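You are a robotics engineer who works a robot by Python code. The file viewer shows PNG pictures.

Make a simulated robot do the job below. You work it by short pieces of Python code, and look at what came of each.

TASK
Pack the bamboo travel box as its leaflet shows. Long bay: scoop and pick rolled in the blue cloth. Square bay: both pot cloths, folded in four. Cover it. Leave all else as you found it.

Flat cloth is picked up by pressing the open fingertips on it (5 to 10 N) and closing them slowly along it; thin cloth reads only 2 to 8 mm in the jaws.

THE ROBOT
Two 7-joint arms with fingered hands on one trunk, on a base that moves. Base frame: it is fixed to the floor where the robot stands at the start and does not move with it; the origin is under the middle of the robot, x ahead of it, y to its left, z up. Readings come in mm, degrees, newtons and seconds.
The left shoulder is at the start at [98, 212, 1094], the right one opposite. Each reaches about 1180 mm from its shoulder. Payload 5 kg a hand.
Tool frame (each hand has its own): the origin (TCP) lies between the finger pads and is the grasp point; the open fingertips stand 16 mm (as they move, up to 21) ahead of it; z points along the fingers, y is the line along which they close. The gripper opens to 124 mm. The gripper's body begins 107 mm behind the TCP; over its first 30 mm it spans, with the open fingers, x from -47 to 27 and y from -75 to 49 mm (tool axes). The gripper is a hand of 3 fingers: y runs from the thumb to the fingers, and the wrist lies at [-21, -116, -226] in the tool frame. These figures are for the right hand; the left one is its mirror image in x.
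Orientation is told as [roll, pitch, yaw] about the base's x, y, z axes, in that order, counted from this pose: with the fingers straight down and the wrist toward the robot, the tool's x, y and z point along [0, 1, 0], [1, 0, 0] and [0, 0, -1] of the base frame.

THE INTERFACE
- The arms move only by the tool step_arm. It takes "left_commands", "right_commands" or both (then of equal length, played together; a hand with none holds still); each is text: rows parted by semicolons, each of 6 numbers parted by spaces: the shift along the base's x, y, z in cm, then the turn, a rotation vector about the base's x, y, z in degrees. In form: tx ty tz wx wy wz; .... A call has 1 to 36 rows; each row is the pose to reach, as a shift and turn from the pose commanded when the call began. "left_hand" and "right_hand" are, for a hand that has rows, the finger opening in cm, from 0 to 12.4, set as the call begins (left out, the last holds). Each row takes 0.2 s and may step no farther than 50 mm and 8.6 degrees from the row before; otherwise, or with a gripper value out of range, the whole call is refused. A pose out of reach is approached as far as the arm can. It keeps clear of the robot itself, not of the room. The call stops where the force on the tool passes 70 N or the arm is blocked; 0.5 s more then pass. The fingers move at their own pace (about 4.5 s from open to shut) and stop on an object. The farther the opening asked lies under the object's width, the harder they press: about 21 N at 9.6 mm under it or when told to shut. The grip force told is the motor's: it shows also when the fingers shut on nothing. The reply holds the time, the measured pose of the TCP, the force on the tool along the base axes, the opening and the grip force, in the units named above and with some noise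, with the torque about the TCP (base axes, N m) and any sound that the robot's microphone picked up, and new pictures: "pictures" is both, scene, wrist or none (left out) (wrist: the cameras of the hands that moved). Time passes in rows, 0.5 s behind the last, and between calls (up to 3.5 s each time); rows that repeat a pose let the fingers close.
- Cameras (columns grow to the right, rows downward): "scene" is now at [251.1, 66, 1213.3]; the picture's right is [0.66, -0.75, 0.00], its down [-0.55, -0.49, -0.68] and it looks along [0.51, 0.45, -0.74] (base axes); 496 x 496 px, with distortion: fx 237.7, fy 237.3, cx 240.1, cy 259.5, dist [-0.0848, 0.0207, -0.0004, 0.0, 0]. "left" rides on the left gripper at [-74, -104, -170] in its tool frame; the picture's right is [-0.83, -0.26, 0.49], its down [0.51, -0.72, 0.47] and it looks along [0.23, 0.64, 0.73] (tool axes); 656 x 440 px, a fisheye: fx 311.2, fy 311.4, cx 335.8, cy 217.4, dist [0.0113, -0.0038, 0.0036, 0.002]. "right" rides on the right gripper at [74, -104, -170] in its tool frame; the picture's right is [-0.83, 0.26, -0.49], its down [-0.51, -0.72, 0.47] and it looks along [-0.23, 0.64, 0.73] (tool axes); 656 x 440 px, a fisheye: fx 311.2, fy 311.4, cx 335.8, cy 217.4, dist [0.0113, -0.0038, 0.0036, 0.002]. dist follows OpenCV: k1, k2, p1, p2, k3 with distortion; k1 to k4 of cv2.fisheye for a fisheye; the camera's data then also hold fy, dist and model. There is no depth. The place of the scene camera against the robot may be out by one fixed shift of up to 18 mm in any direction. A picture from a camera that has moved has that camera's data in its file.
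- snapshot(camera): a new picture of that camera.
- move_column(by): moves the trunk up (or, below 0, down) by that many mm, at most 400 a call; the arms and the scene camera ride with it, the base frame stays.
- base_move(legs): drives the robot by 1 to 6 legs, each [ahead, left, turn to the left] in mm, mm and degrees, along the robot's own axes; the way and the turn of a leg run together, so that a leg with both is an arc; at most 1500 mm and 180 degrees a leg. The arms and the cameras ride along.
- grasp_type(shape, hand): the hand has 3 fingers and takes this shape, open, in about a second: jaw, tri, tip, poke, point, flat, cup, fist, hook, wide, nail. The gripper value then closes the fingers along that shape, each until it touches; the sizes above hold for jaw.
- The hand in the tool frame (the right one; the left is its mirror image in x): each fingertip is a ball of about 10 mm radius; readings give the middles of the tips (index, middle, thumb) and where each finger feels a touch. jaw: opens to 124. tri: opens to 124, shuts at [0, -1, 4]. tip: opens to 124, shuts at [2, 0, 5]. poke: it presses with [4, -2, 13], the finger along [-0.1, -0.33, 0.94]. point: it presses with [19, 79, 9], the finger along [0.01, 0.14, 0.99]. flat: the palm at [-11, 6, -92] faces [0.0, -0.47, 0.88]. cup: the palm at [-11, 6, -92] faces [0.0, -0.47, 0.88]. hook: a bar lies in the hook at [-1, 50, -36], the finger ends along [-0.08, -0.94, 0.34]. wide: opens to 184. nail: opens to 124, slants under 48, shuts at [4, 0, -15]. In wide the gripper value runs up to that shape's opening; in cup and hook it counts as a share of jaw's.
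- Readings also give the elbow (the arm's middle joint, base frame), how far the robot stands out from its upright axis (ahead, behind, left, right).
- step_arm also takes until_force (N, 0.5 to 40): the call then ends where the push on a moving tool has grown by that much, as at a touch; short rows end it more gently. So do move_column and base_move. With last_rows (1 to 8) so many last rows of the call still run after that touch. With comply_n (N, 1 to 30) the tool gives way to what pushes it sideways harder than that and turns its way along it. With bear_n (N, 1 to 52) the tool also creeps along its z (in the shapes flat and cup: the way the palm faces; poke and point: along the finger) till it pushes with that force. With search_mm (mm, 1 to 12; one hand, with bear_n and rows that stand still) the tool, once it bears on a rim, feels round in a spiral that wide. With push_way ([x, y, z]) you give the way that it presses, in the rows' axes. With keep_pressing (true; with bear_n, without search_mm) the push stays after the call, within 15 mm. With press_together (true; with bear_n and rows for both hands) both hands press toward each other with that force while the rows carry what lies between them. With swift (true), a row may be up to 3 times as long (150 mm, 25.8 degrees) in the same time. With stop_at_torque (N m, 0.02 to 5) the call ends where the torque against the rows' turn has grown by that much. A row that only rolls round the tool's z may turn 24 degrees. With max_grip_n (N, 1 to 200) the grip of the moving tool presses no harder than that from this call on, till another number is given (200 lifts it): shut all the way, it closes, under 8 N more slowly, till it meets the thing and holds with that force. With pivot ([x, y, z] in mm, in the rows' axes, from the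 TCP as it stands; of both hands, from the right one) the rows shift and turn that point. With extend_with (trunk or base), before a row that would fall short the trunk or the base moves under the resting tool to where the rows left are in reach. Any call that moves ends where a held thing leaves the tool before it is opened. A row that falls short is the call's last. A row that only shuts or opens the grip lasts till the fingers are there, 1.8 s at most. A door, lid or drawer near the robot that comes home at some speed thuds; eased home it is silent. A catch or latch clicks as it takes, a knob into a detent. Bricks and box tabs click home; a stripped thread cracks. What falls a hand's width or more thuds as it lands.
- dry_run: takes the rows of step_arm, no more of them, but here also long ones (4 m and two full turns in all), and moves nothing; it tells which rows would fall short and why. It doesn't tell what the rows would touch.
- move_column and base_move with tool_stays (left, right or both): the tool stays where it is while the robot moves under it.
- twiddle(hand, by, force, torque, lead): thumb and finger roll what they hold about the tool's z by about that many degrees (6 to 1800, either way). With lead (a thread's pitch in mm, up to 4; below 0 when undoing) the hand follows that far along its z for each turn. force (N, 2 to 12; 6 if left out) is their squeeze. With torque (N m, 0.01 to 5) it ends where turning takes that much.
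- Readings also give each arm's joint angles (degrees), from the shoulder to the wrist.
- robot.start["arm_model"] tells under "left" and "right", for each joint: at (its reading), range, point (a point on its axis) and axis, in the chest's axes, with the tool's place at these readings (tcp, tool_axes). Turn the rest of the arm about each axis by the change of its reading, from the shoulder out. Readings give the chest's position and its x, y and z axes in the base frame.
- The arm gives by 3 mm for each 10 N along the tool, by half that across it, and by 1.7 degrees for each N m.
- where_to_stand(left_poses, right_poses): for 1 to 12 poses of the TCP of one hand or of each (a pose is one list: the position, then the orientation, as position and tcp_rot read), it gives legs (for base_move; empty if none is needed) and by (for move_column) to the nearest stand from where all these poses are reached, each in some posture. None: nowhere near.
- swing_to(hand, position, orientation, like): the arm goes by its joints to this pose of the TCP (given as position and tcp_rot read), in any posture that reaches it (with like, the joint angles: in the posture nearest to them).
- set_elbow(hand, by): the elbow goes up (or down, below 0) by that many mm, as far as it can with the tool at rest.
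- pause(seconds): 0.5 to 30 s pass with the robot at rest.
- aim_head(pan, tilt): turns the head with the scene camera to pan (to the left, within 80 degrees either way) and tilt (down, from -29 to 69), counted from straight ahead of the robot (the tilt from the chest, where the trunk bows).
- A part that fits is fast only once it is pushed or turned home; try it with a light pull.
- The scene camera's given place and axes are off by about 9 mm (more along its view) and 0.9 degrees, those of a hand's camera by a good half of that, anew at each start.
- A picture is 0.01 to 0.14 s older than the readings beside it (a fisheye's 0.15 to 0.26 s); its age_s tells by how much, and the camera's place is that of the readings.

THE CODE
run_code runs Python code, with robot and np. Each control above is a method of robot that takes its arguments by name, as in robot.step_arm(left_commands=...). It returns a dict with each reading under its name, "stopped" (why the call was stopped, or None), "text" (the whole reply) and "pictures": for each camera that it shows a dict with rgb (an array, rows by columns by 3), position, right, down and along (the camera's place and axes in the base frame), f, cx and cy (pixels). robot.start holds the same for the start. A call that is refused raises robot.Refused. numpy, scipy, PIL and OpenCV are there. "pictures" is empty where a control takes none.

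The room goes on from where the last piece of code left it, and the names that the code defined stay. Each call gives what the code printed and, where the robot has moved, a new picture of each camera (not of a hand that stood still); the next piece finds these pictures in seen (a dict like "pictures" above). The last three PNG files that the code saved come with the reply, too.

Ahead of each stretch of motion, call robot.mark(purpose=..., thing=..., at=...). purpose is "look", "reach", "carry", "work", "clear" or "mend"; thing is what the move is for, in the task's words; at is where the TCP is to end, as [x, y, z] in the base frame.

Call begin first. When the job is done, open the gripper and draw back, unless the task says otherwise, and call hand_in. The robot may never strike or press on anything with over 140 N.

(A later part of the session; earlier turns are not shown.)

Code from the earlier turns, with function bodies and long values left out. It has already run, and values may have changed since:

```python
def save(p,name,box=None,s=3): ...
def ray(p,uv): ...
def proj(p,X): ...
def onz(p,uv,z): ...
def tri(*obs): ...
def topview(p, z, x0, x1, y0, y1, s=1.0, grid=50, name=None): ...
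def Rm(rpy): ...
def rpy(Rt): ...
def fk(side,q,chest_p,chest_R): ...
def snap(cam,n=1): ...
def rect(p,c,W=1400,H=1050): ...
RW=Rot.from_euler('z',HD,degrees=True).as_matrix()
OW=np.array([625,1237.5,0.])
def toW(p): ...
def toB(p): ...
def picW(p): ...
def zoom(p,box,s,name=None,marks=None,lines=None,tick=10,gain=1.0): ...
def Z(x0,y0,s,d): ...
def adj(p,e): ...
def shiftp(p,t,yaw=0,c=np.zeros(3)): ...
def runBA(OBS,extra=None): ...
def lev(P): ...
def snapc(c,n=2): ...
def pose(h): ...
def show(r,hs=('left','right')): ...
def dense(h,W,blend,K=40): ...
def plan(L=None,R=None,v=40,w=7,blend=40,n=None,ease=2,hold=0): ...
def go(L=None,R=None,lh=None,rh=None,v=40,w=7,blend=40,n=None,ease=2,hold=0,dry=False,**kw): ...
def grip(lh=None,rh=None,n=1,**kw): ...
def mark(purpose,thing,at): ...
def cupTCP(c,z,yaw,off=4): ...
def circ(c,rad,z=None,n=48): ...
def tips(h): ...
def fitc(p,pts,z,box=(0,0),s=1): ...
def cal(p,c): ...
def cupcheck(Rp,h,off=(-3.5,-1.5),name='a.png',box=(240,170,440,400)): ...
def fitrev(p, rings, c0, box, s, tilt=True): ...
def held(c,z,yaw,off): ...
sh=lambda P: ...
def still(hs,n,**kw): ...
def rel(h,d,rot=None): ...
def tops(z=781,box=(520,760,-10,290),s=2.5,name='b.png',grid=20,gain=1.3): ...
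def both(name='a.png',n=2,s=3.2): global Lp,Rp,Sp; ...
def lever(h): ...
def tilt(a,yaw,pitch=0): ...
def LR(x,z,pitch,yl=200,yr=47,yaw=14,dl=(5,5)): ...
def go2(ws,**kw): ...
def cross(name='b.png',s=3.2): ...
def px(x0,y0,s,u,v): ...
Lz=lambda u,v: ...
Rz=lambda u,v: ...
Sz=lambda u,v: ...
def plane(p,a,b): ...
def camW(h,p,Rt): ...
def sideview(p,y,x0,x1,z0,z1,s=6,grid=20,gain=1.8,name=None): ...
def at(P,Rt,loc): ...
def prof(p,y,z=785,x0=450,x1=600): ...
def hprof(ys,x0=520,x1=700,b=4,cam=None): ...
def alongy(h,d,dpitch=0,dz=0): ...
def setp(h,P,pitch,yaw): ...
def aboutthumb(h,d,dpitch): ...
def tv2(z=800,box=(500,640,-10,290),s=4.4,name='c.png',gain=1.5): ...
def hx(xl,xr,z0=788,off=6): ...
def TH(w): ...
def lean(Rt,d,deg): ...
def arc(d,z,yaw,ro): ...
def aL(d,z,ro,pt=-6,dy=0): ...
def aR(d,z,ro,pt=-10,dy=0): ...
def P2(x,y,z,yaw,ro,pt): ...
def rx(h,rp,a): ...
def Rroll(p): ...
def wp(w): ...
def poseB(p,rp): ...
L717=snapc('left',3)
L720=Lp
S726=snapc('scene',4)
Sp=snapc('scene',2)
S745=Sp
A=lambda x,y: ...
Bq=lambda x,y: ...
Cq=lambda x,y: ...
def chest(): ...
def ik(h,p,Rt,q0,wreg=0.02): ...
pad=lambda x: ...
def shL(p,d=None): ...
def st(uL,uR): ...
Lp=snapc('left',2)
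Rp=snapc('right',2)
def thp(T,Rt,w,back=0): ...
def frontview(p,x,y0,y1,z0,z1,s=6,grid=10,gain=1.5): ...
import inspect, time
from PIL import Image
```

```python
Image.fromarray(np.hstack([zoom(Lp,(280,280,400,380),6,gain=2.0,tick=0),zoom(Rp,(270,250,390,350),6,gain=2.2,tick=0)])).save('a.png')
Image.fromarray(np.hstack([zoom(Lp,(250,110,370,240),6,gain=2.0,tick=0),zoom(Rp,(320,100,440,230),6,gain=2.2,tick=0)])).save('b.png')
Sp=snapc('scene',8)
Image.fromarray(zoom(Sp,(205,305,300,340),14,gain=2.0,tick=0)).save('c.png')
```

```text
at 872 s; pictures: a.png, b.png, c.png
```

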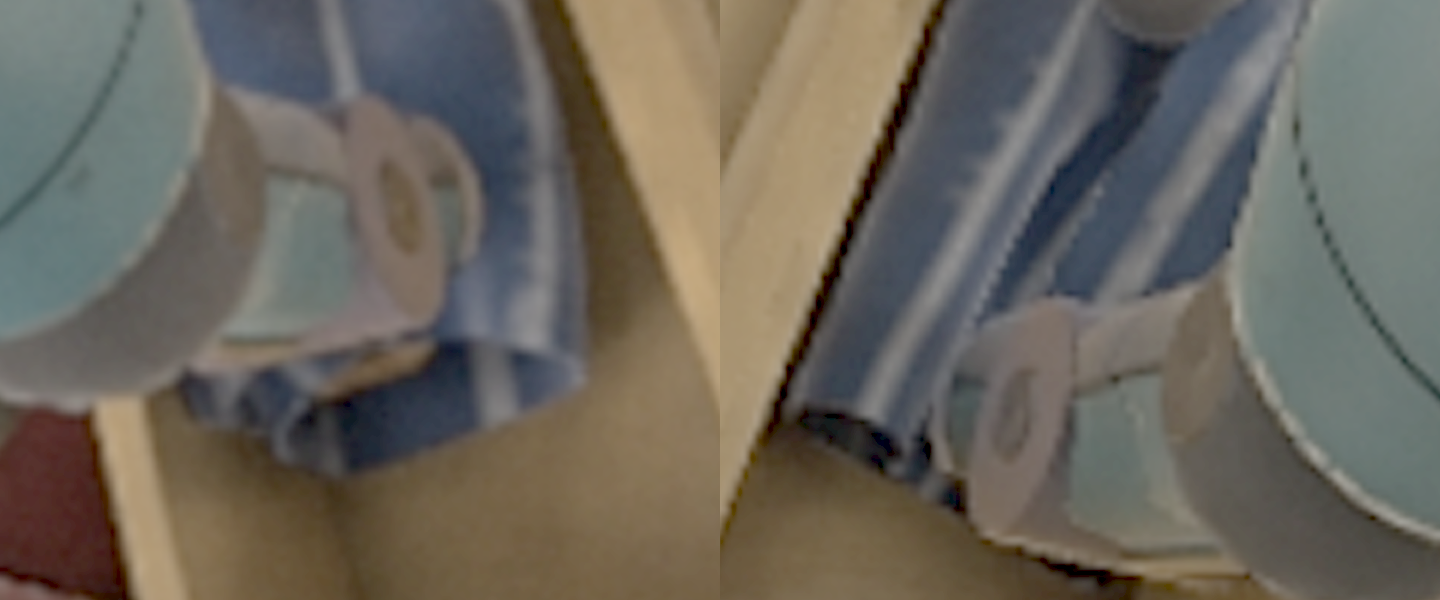

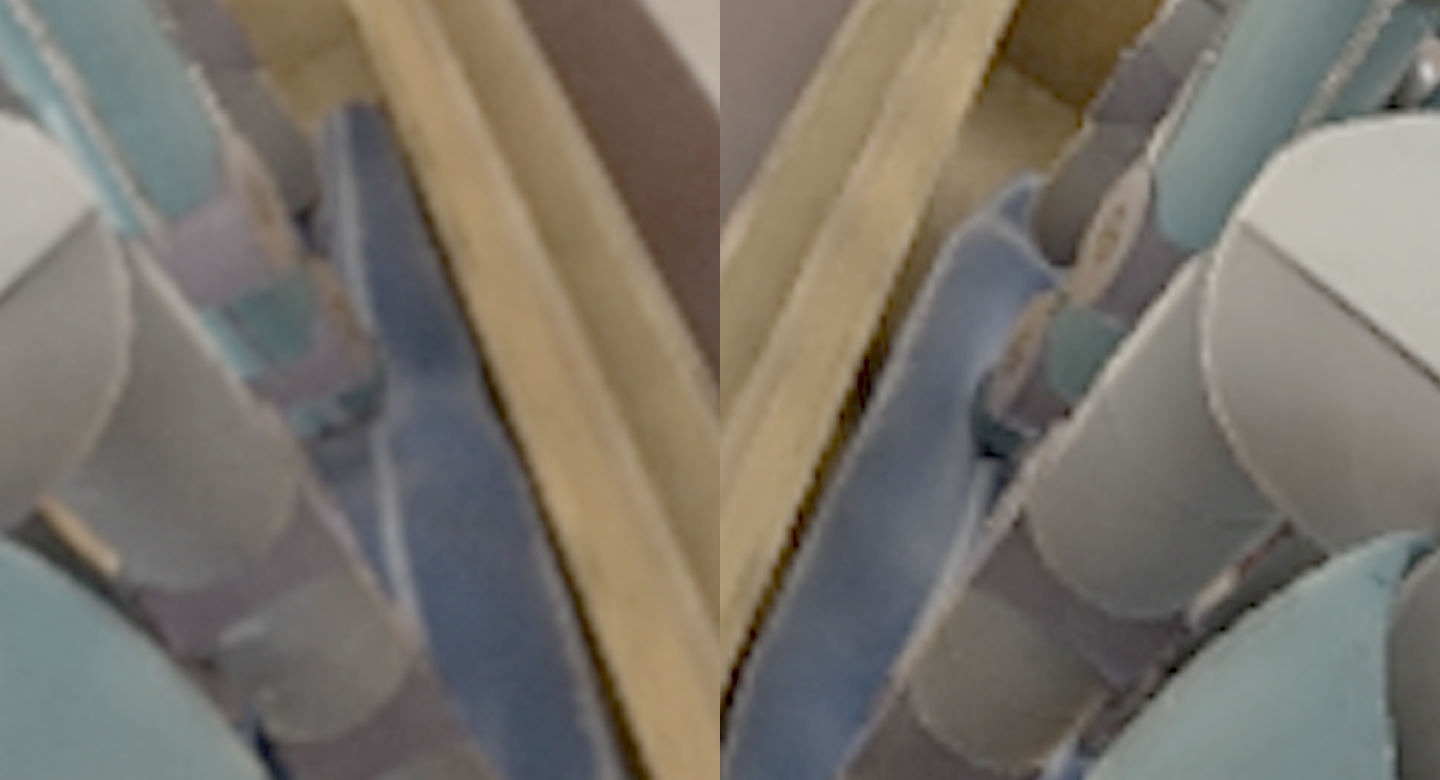

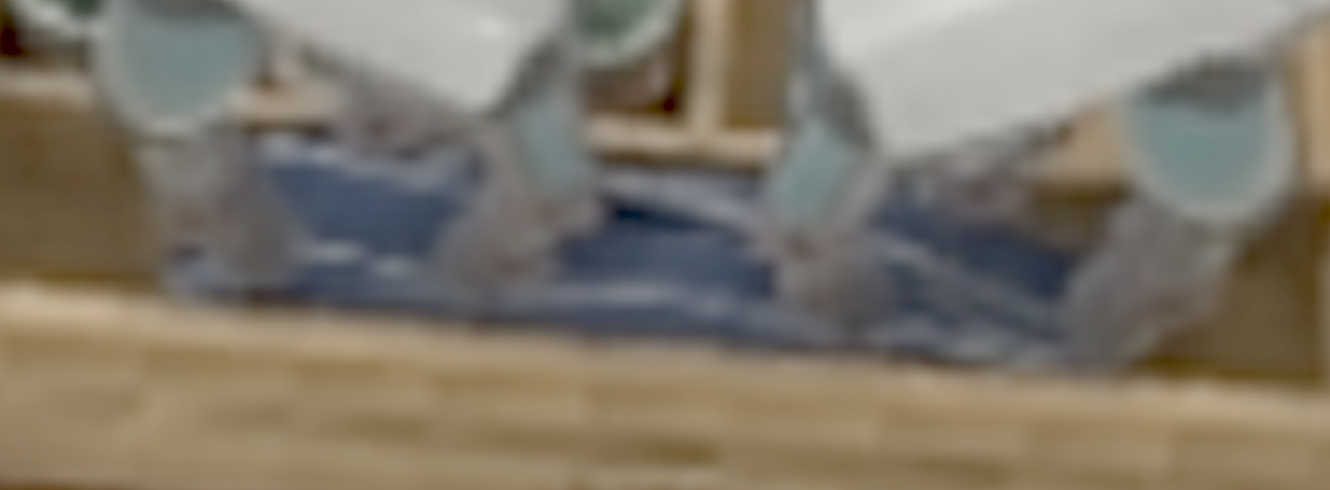

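```python
mark('work','blue cloth',[467,-132,821])
r=go(L=[[467,-132.6,820.7,0,0,-90]],n=9,ease=1,hold=0,bear_n=1.5)
both('a.png',3)
Sp=snapc('scene',8)
Image.fromarray(zoom(Sp,(205,305,300,340),14,gain=2.0,tick=0)).save('c.png')
```

```text
L p [ 469.9 -132.6  820.3] rpy [ -0.1  -0.2 -89.5] F [9.  0.7 0.4] T [-8. -4. 27.] w 33.4 g 0.7 elb [ 131.  242. 1020.]
t 874.2 stopped: None ['left_touch: [[-5.1, 30.4, 14.8], -, -]', 'right_touch: [[-6.3, 31.0, 14.9], -, -]', "left joints allow a turn about the tool's z of: [150.0, -190.0]"]
at 875 s; pictures: scene, right, left, a.png, c.png
```

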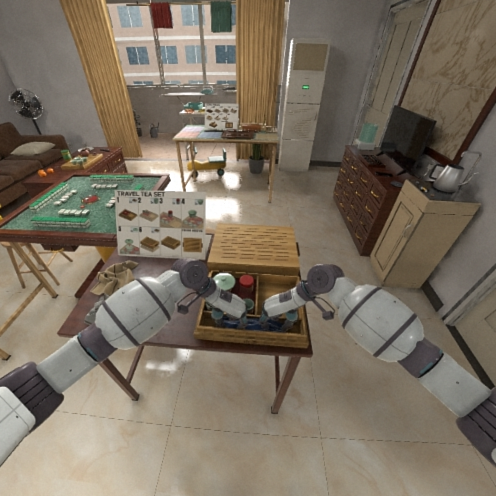

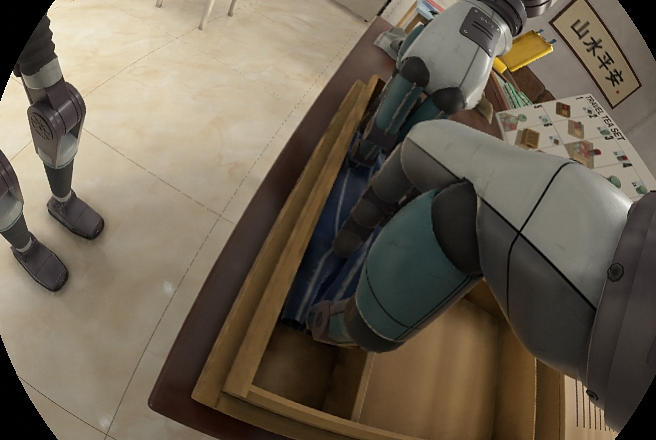

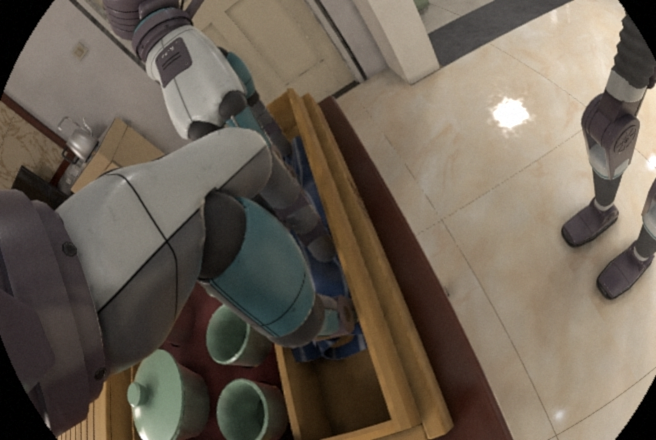

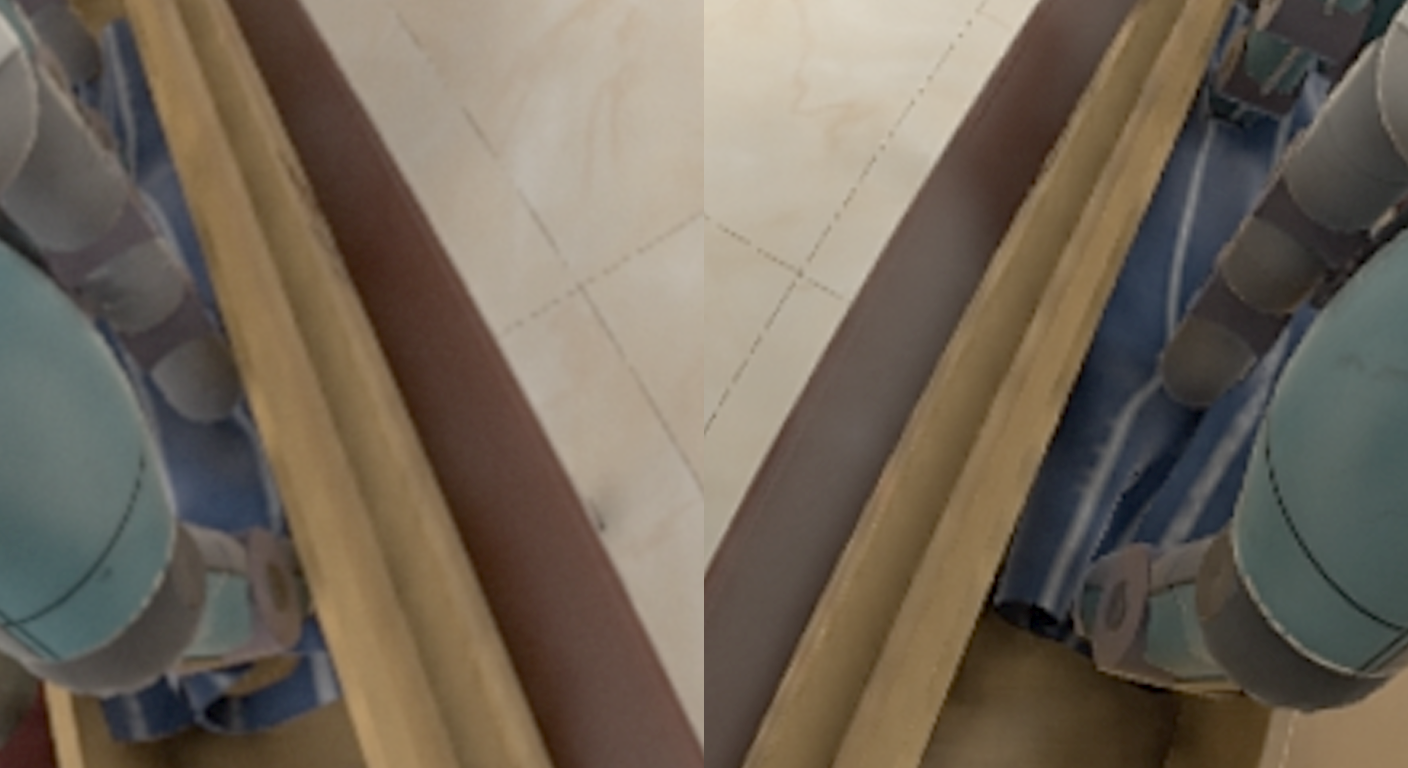

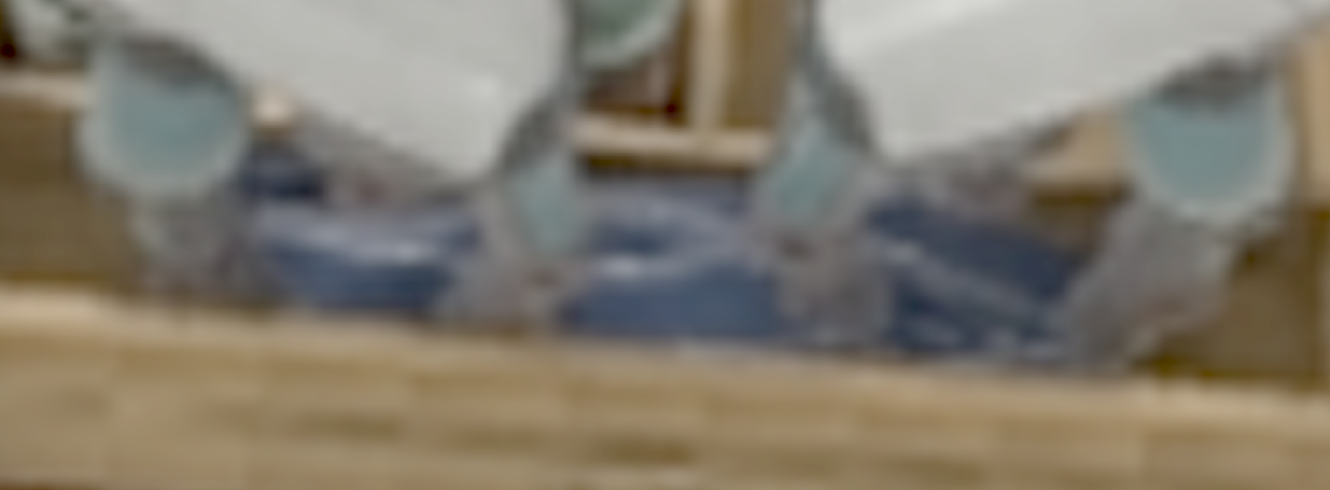

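```python
mark('clear','blue cloth',[470,-280,850])
r=go(L=[[474,-132.6,820.7,0,0,-90]],R=[[477,-280,830,0,0,90],[468,-284,850,0,0,90]],n=5,ease=1)
Image.fromarray(np.hstack([zoom(snapc('left',3),(270,280,390,380),6,gain=2.0,tick=0),zoom(snapc('right',3),(270,200,410,317),5.13,gain=2.2,tick=0)[:600]])).save('a.png')
Sp=snapc('scene',8)
Image.fromarray(zoom(Sp,(205,305,300,340),14,gain=2.0,tick=0)).save('c.png')
```

```text
L p [ 471.1 -132.9  820.7] rpy [ -0.1   0.3 -90.5] F [ 0.9 -0.1  0. ] T [-6.  9. -2.] w 33.4 g 0.2 elb [ 135.  240. 1021.]
R p [ 468.6 -283.8  850.1] rpy [-0.3 -0.1 89.9] F [ 0.4  0.4 -0.4] T [-3.  9.  6.] w 39.3 g 0.1 elb [ 142. -675. 1048.]
t 876.0 stopped: None ['left_touch: [[-5.4, 30.3, 16.3], -, -]', "left joints allow a turn about the tool's z of: [150.0, -190.0]", "right joints allow a turn about the tool's z of: [190.0, -150.0]"]
at 876 s; pictures: scene, right, a.png, c.png
```

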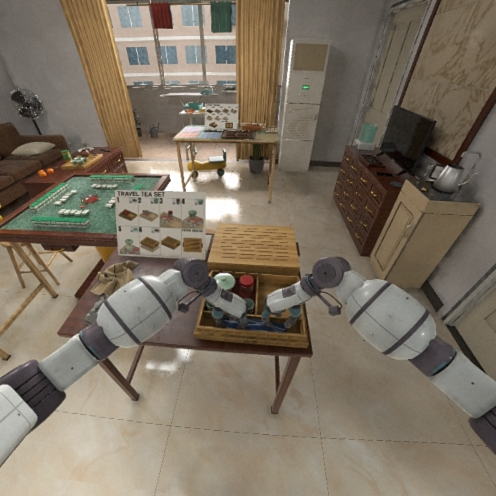

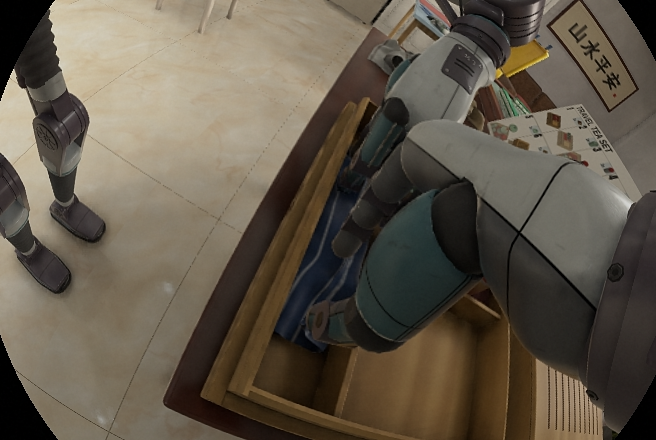

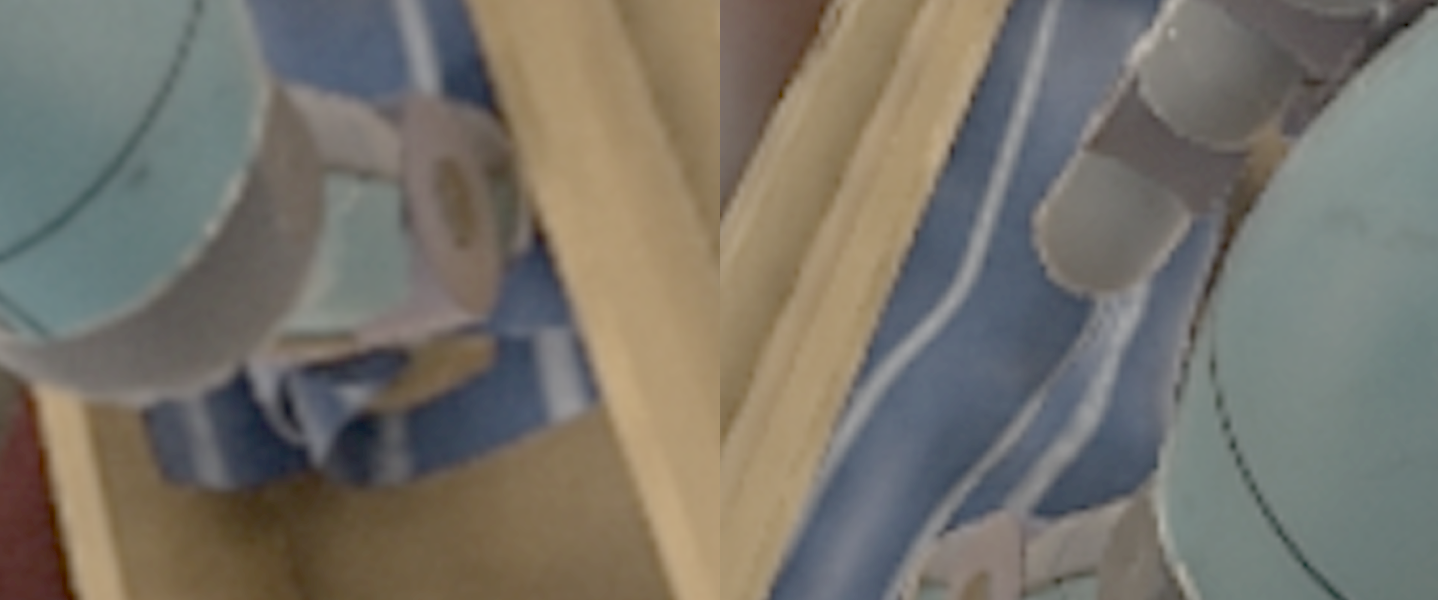

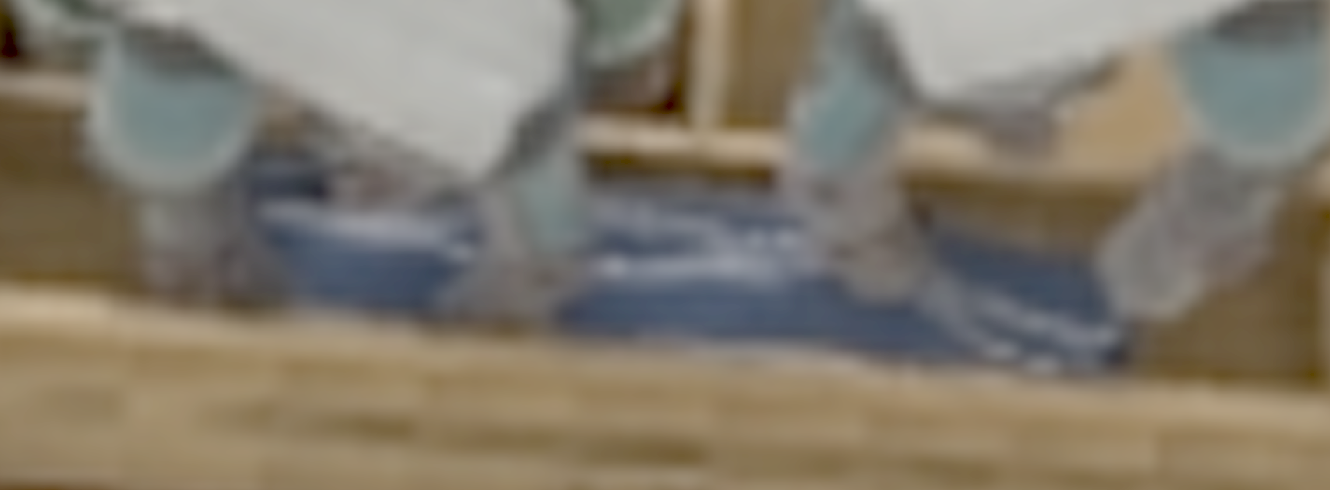

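```python
both('a.png',4)
for uv in [(342,262),(333,280),(322,292),(311,305)]:
    print(uv,[np.round(onz(Rp,uv,z),0) for z in (797,803,810)])
Image.fromarray(zoom(Rp,(265,170,395,365),6,gain=2.4,tick=10)).save('b.png')
Image.fromarray(np.asarray(topview(Sp,803,430,530,-350,-50,s=4,grid=20))).save('c.png')
print(tips('right'),tips('left'))
```

```text
(342, 262) [array([ 489., -238.,  797.]), array([ 486., -242.,  803.]), array([ 484., -247.,  810.])]
(333, 280) [array([ 486., -259.,  797.]), array([ 483., -263.,  803.]), array([ 481., -267.,  810.])]
(322, 292) [array([ 480., -275.,  797.]), array([ 477., -278.,  803.]), array([ 475., -282.,  810.])]
(311, 305) [array([ 474., -291.,  797.]), array([ 472., -293.,  803.]), array([ 469., -297.,  810.])]
[[ 467.2 -254.2  845. ]
 [ 480.  -289.2  907.7]
 [ 468.4 -315.3  846.4]] [[ 469.9 -159.6  815.7]
 [ 482.3 -128.7  878.8]
 [ 472.3 -106.8  816.7]]
at 876 s; pictures: a.png, b.png, c.png
```

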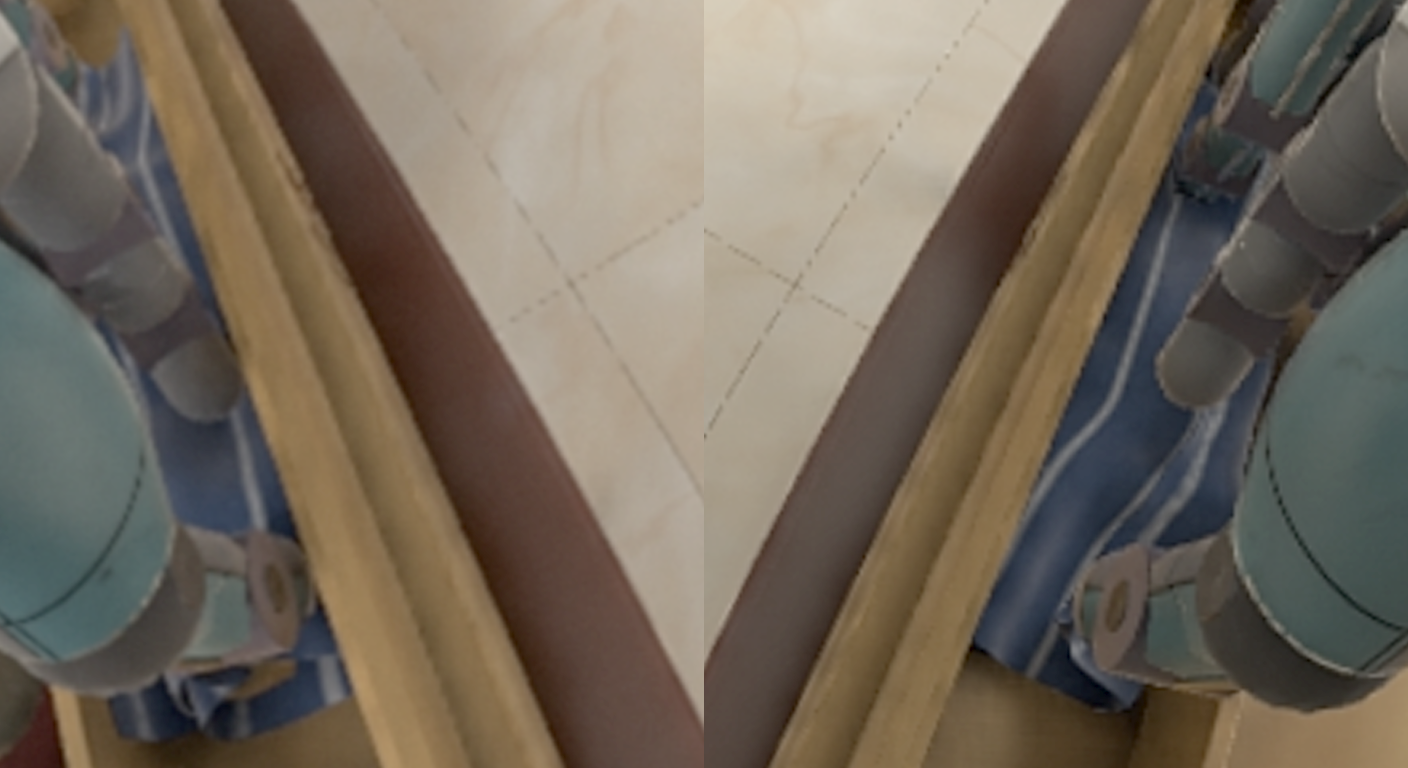

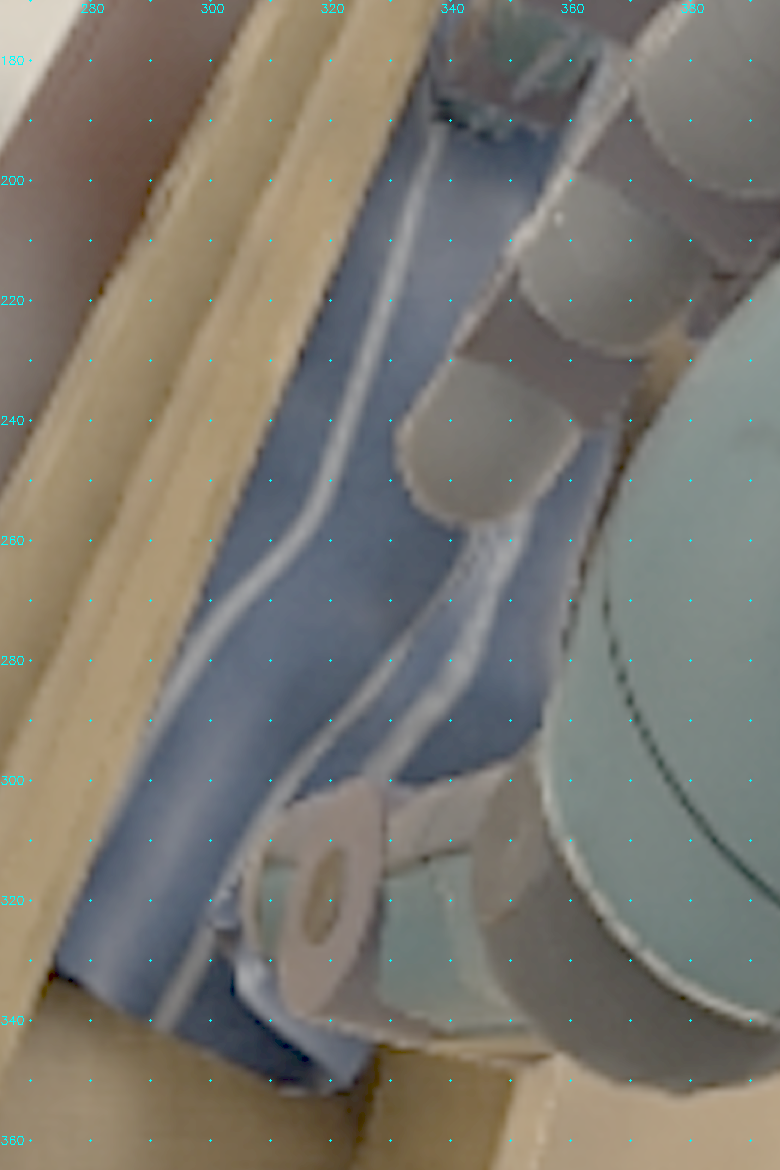

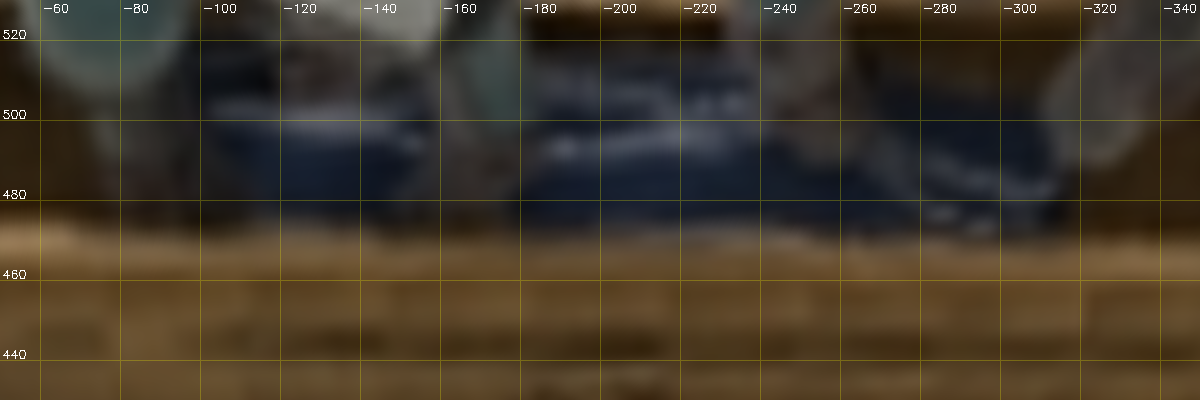

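```python
mark('clear','blue cloth',[475,-100,930])
r=go(L=[[476,-132.6,850,0,0,-90],[475,-95,930,0,0,-90]],R=[[468,-290,870,0,0,90],[470,-320,930,0,0,90]],v=25,ease=1)
both('a.png',4)
Sp=snapc('scene',8)
Image.fromarray(zoom(Sp,(195,260,315,350),11,gain=1.8,tick=0)).save('c.png')
```

```text
L p [475.2 -94.8 929.4] rpy [  0.1  -0.2 -90.1] F [ 0.5 -0.  -0.3] T [-3. 10. -4.] w 39.9 g 0.1 elb [ 148.  278. 1058.]
R p [ 469.3 -320.2  929.4] rpy [ 0.2  0.  89.9] F [ 0.6  0.2 -0.5] T [1. 9. 6.] w 39.3 g 0.2 elb [ 147. -706. 1080.]
t 877.6 stopped: None ["left joints allow a turn about the tool's z of: [150.0, -180.0]", "right joints allow a turn about the tool's z of: [130.0, -150.0]"]
at 878 s; pictures: scene, right, left, a.png, c.png
```

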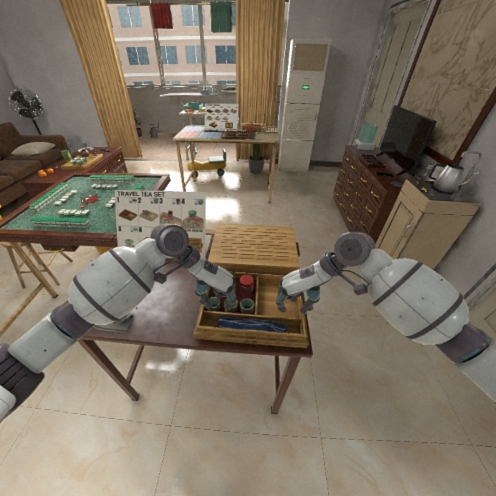

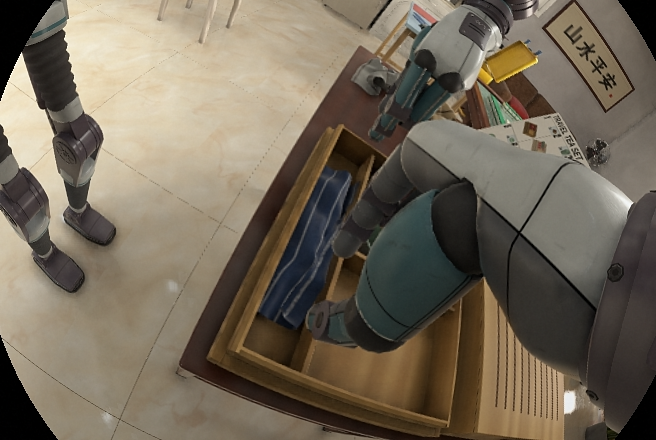

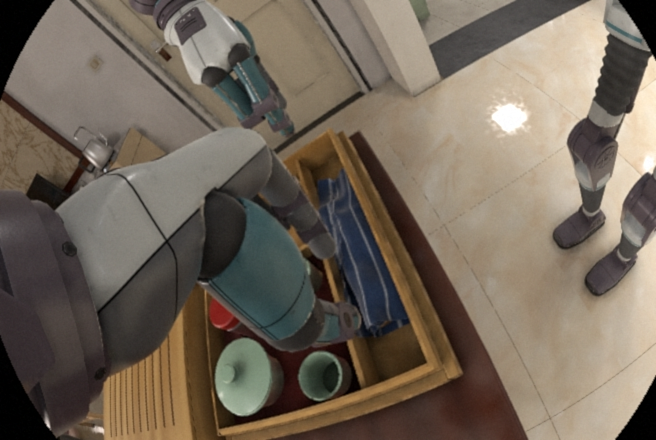

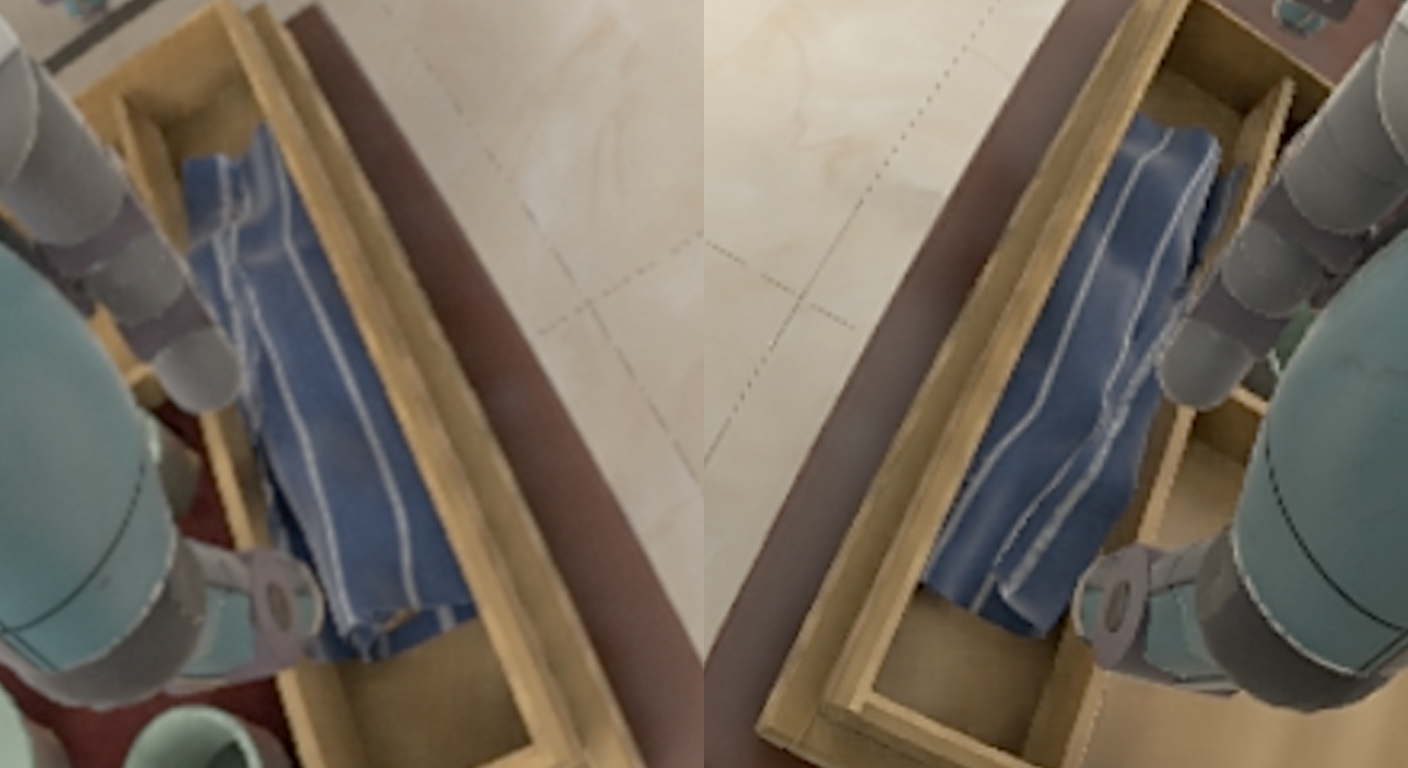

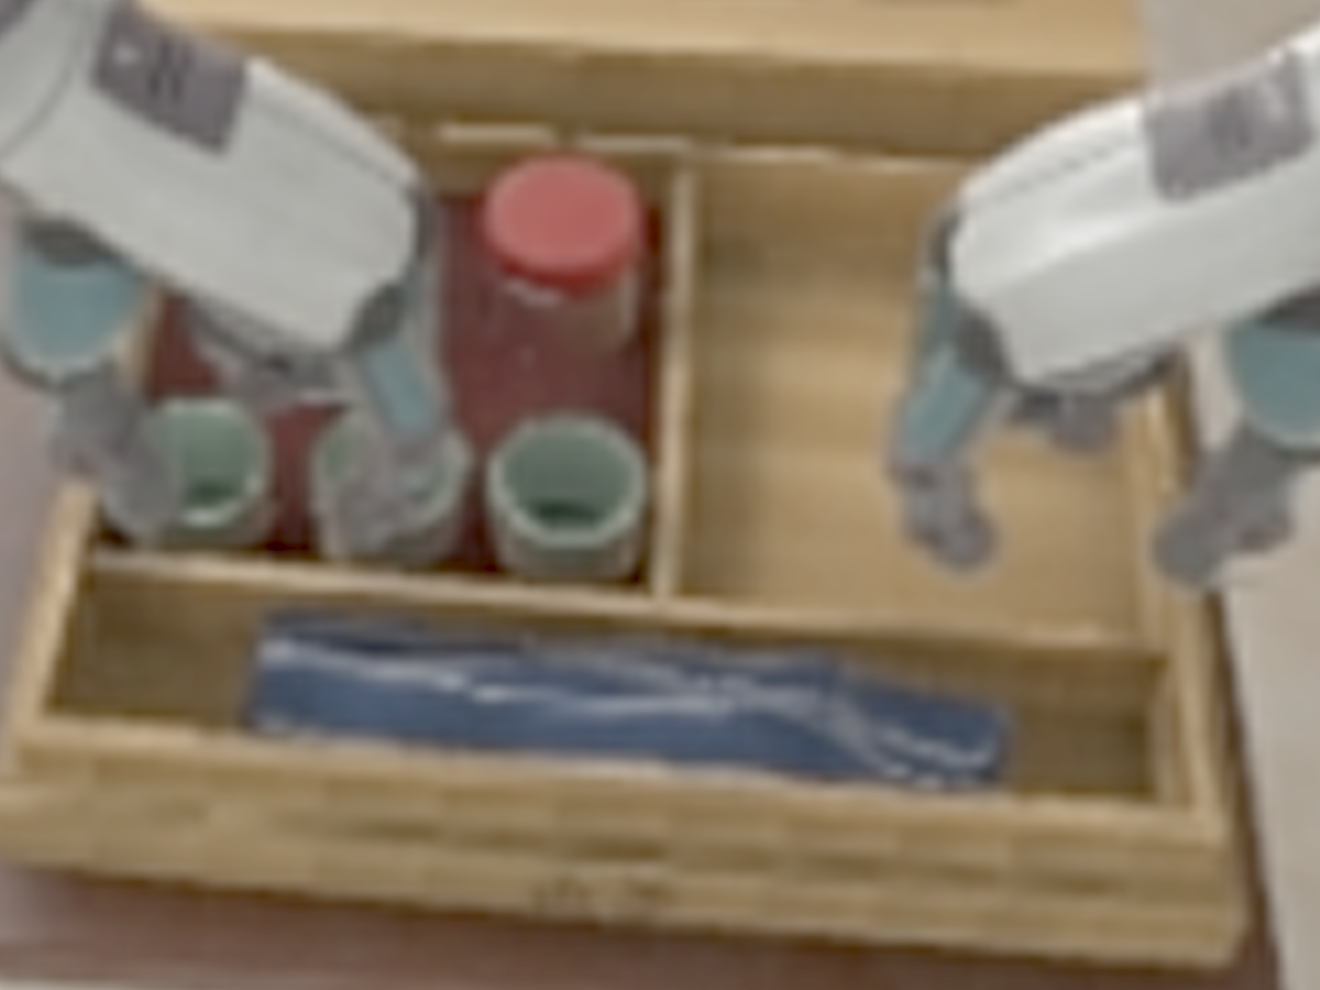

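```python
def tvimg(p,z,box,s,gain=1.6,grid=50):
    a=np.asarray(topview(p,z,*box,s=s,grid=grid)).astype(float)
    return np.clip(a*gain,0,255).astype(np.uint8)
ims=[tvimg(p,795,(395,830,150,500),1.9) for p in (L717,L720)]
Image.fromarray(np.hstack(ims)).save('a.png')
ims=[tvimg(p,795,(395,830,150,500),1.9) for p in (S726,S745)]
Image.fromarray(np.hstack(ims)).save('b.png')
print([np.round(p['position']) if 'position' in p else p.keys() for p in (L717,L720,S726,S745)])
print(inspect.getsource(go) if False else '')
```

```text
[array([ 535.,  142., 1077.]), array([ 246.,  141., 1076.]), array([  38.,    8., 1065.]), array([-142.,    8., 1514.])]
at 878 s; pictures: a.png, b.png
```

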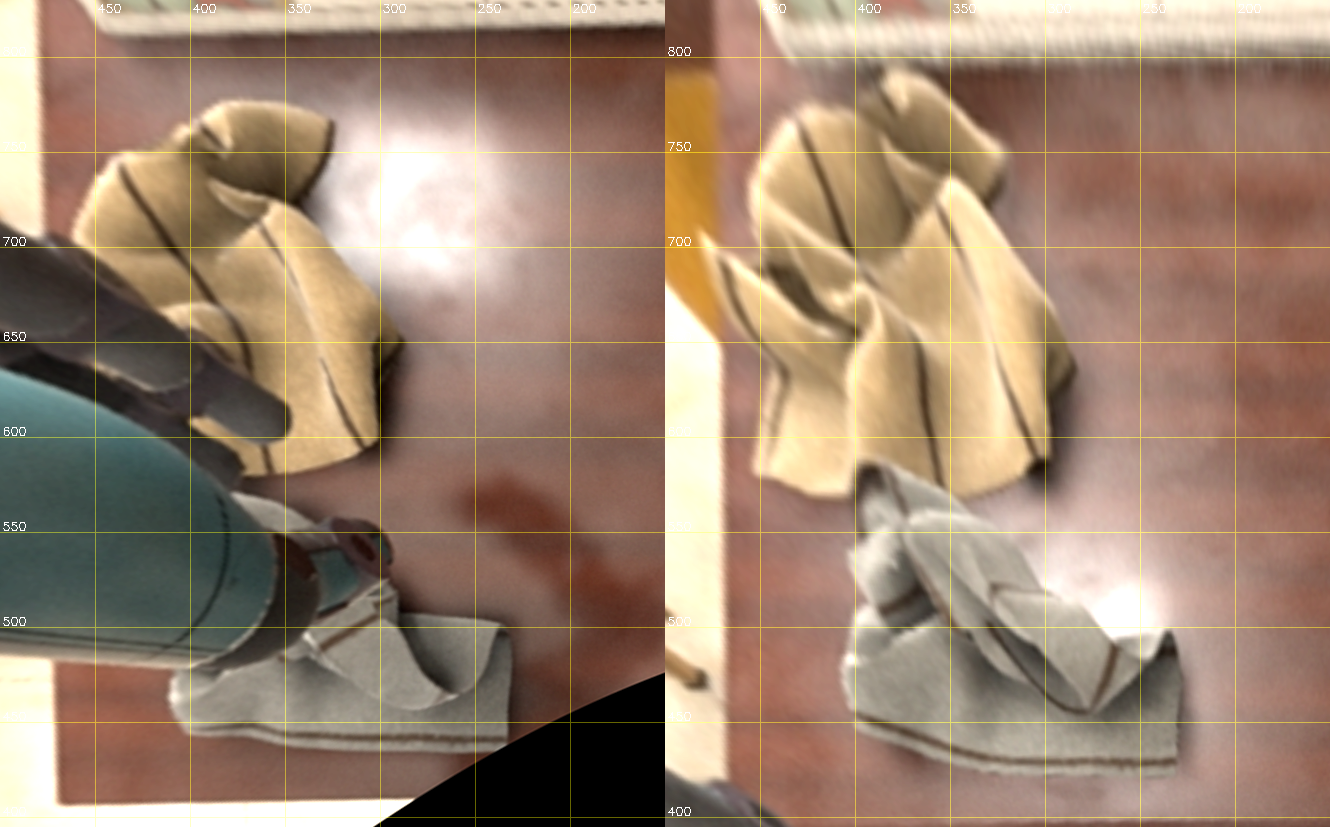

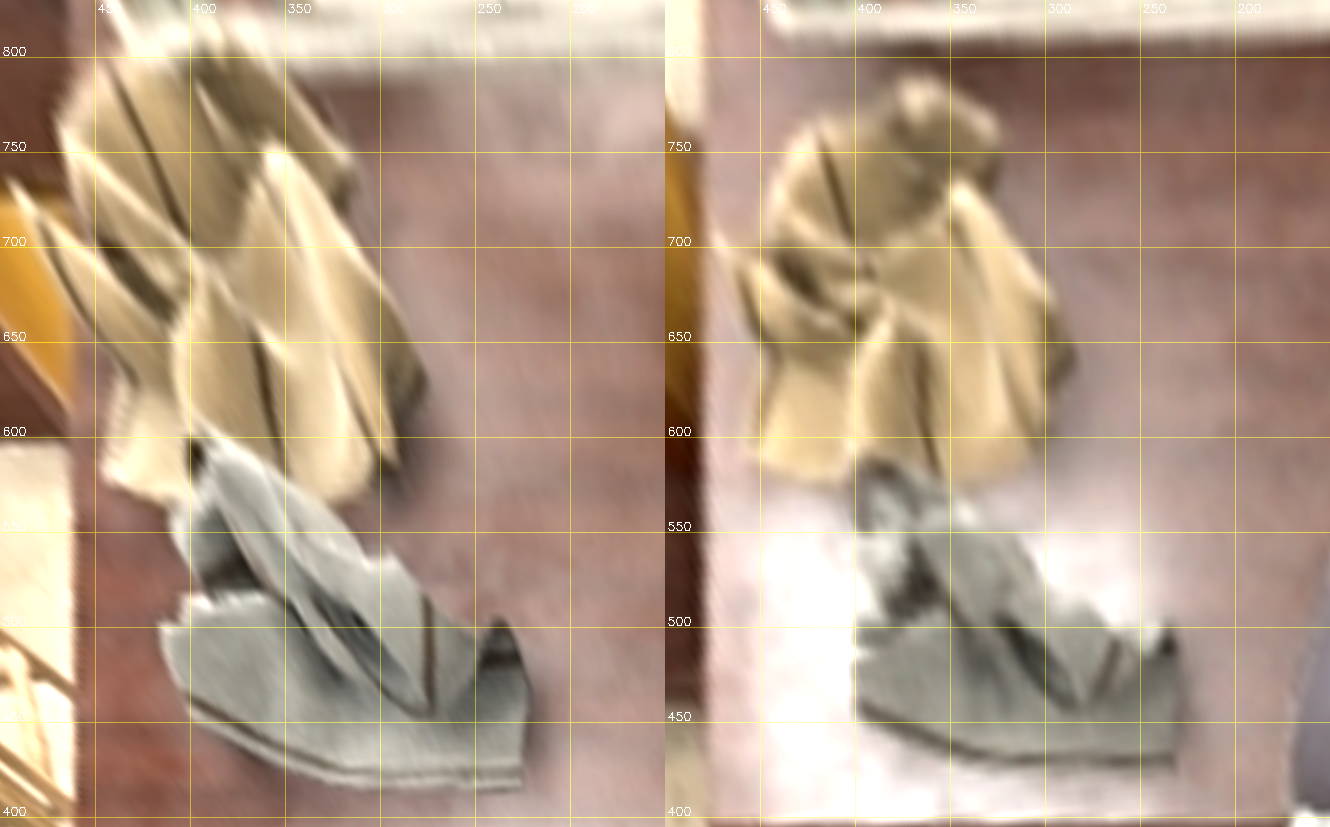

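```python
mark('reach','pot cloths',[475,305,930])
r=robot.base_move(legs=[[0,400,0]]); show(r)
r=robot.grasp_type(shape='jaw',hand='left'); r=robot.grasp_type(shape='jaw',hand='right'); show(r)
print(OW,RW)
```

```text
L p [474.1 306.3 929.5] rpy [  0.   -0.3 -90.2] F [ 0.5  0.3 -0.5] T [-10.   9.  -3.] w 39.9 g 0.2 elb [ 148.  679. 1058.]
R p [468.4  80.6 929.7] rpy [ 0.2  0.  89.8] F [ 0.6  0.4 -0.2] T [-4. 11.  7.] w 39.3 g 0.1 elb [ 146. -306. 1081.]
t 881.5 stopped: None []
L p [474.  305.3 929.6] rpy [  0.   -0.2 -90.2] F [ 0.5  0.2 -0.5] T [-7. 10. -2.] w 115.8 g 0.0 elb [ 147.  678. 1058.]
R p [468.6  79.5 929.5] rpy [ 0.2  0.  89.8] F [ 0.3 -0.1 -0.5] T [3. 5. 3.] w 118.2 g 0.1 elb [ 146. -306. 1081.]
t 883.5 stopped: None []
[ 625.  1237.5    0. ] [[ 0.2  1.   0. ]
 [-1.   0.2 -0. ]
 [-0.   0.   1. ]]
at 884 s; pictures: scene, right, left
```

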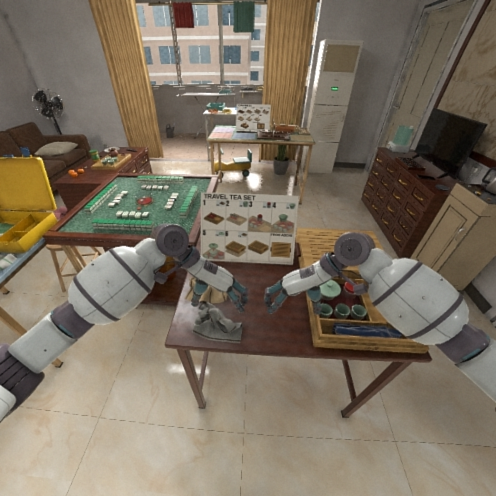

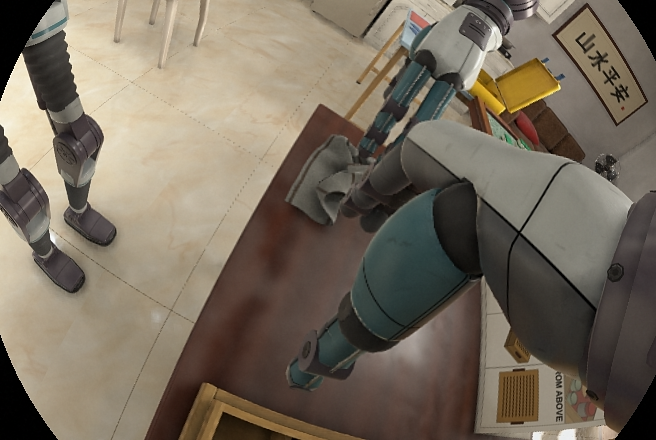

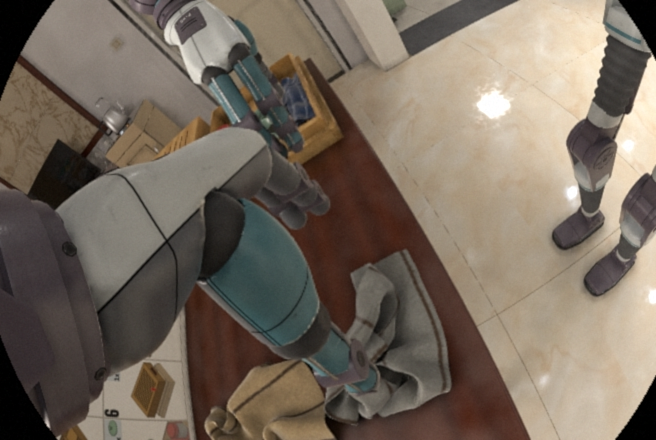

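```python
both('a.png',4)
L884,R884,S884=Lp,Rp,Sp
Image.fromarray(zoom(Lp,(305,235,470,435),5.5,gain=1.6,tick=10)).save('a.png')
Image.fromarray(zoom(Rp,(275,120,385,235),9,gain=1.8,tick=10)).save('b.png')
Image.fromarray(zoom(Sp,(180,270,255,350),12,gain=1.8,tick=10)).save('c.png')
```

```text
at 888 s; pictures: a.png, b.png, c.png
```

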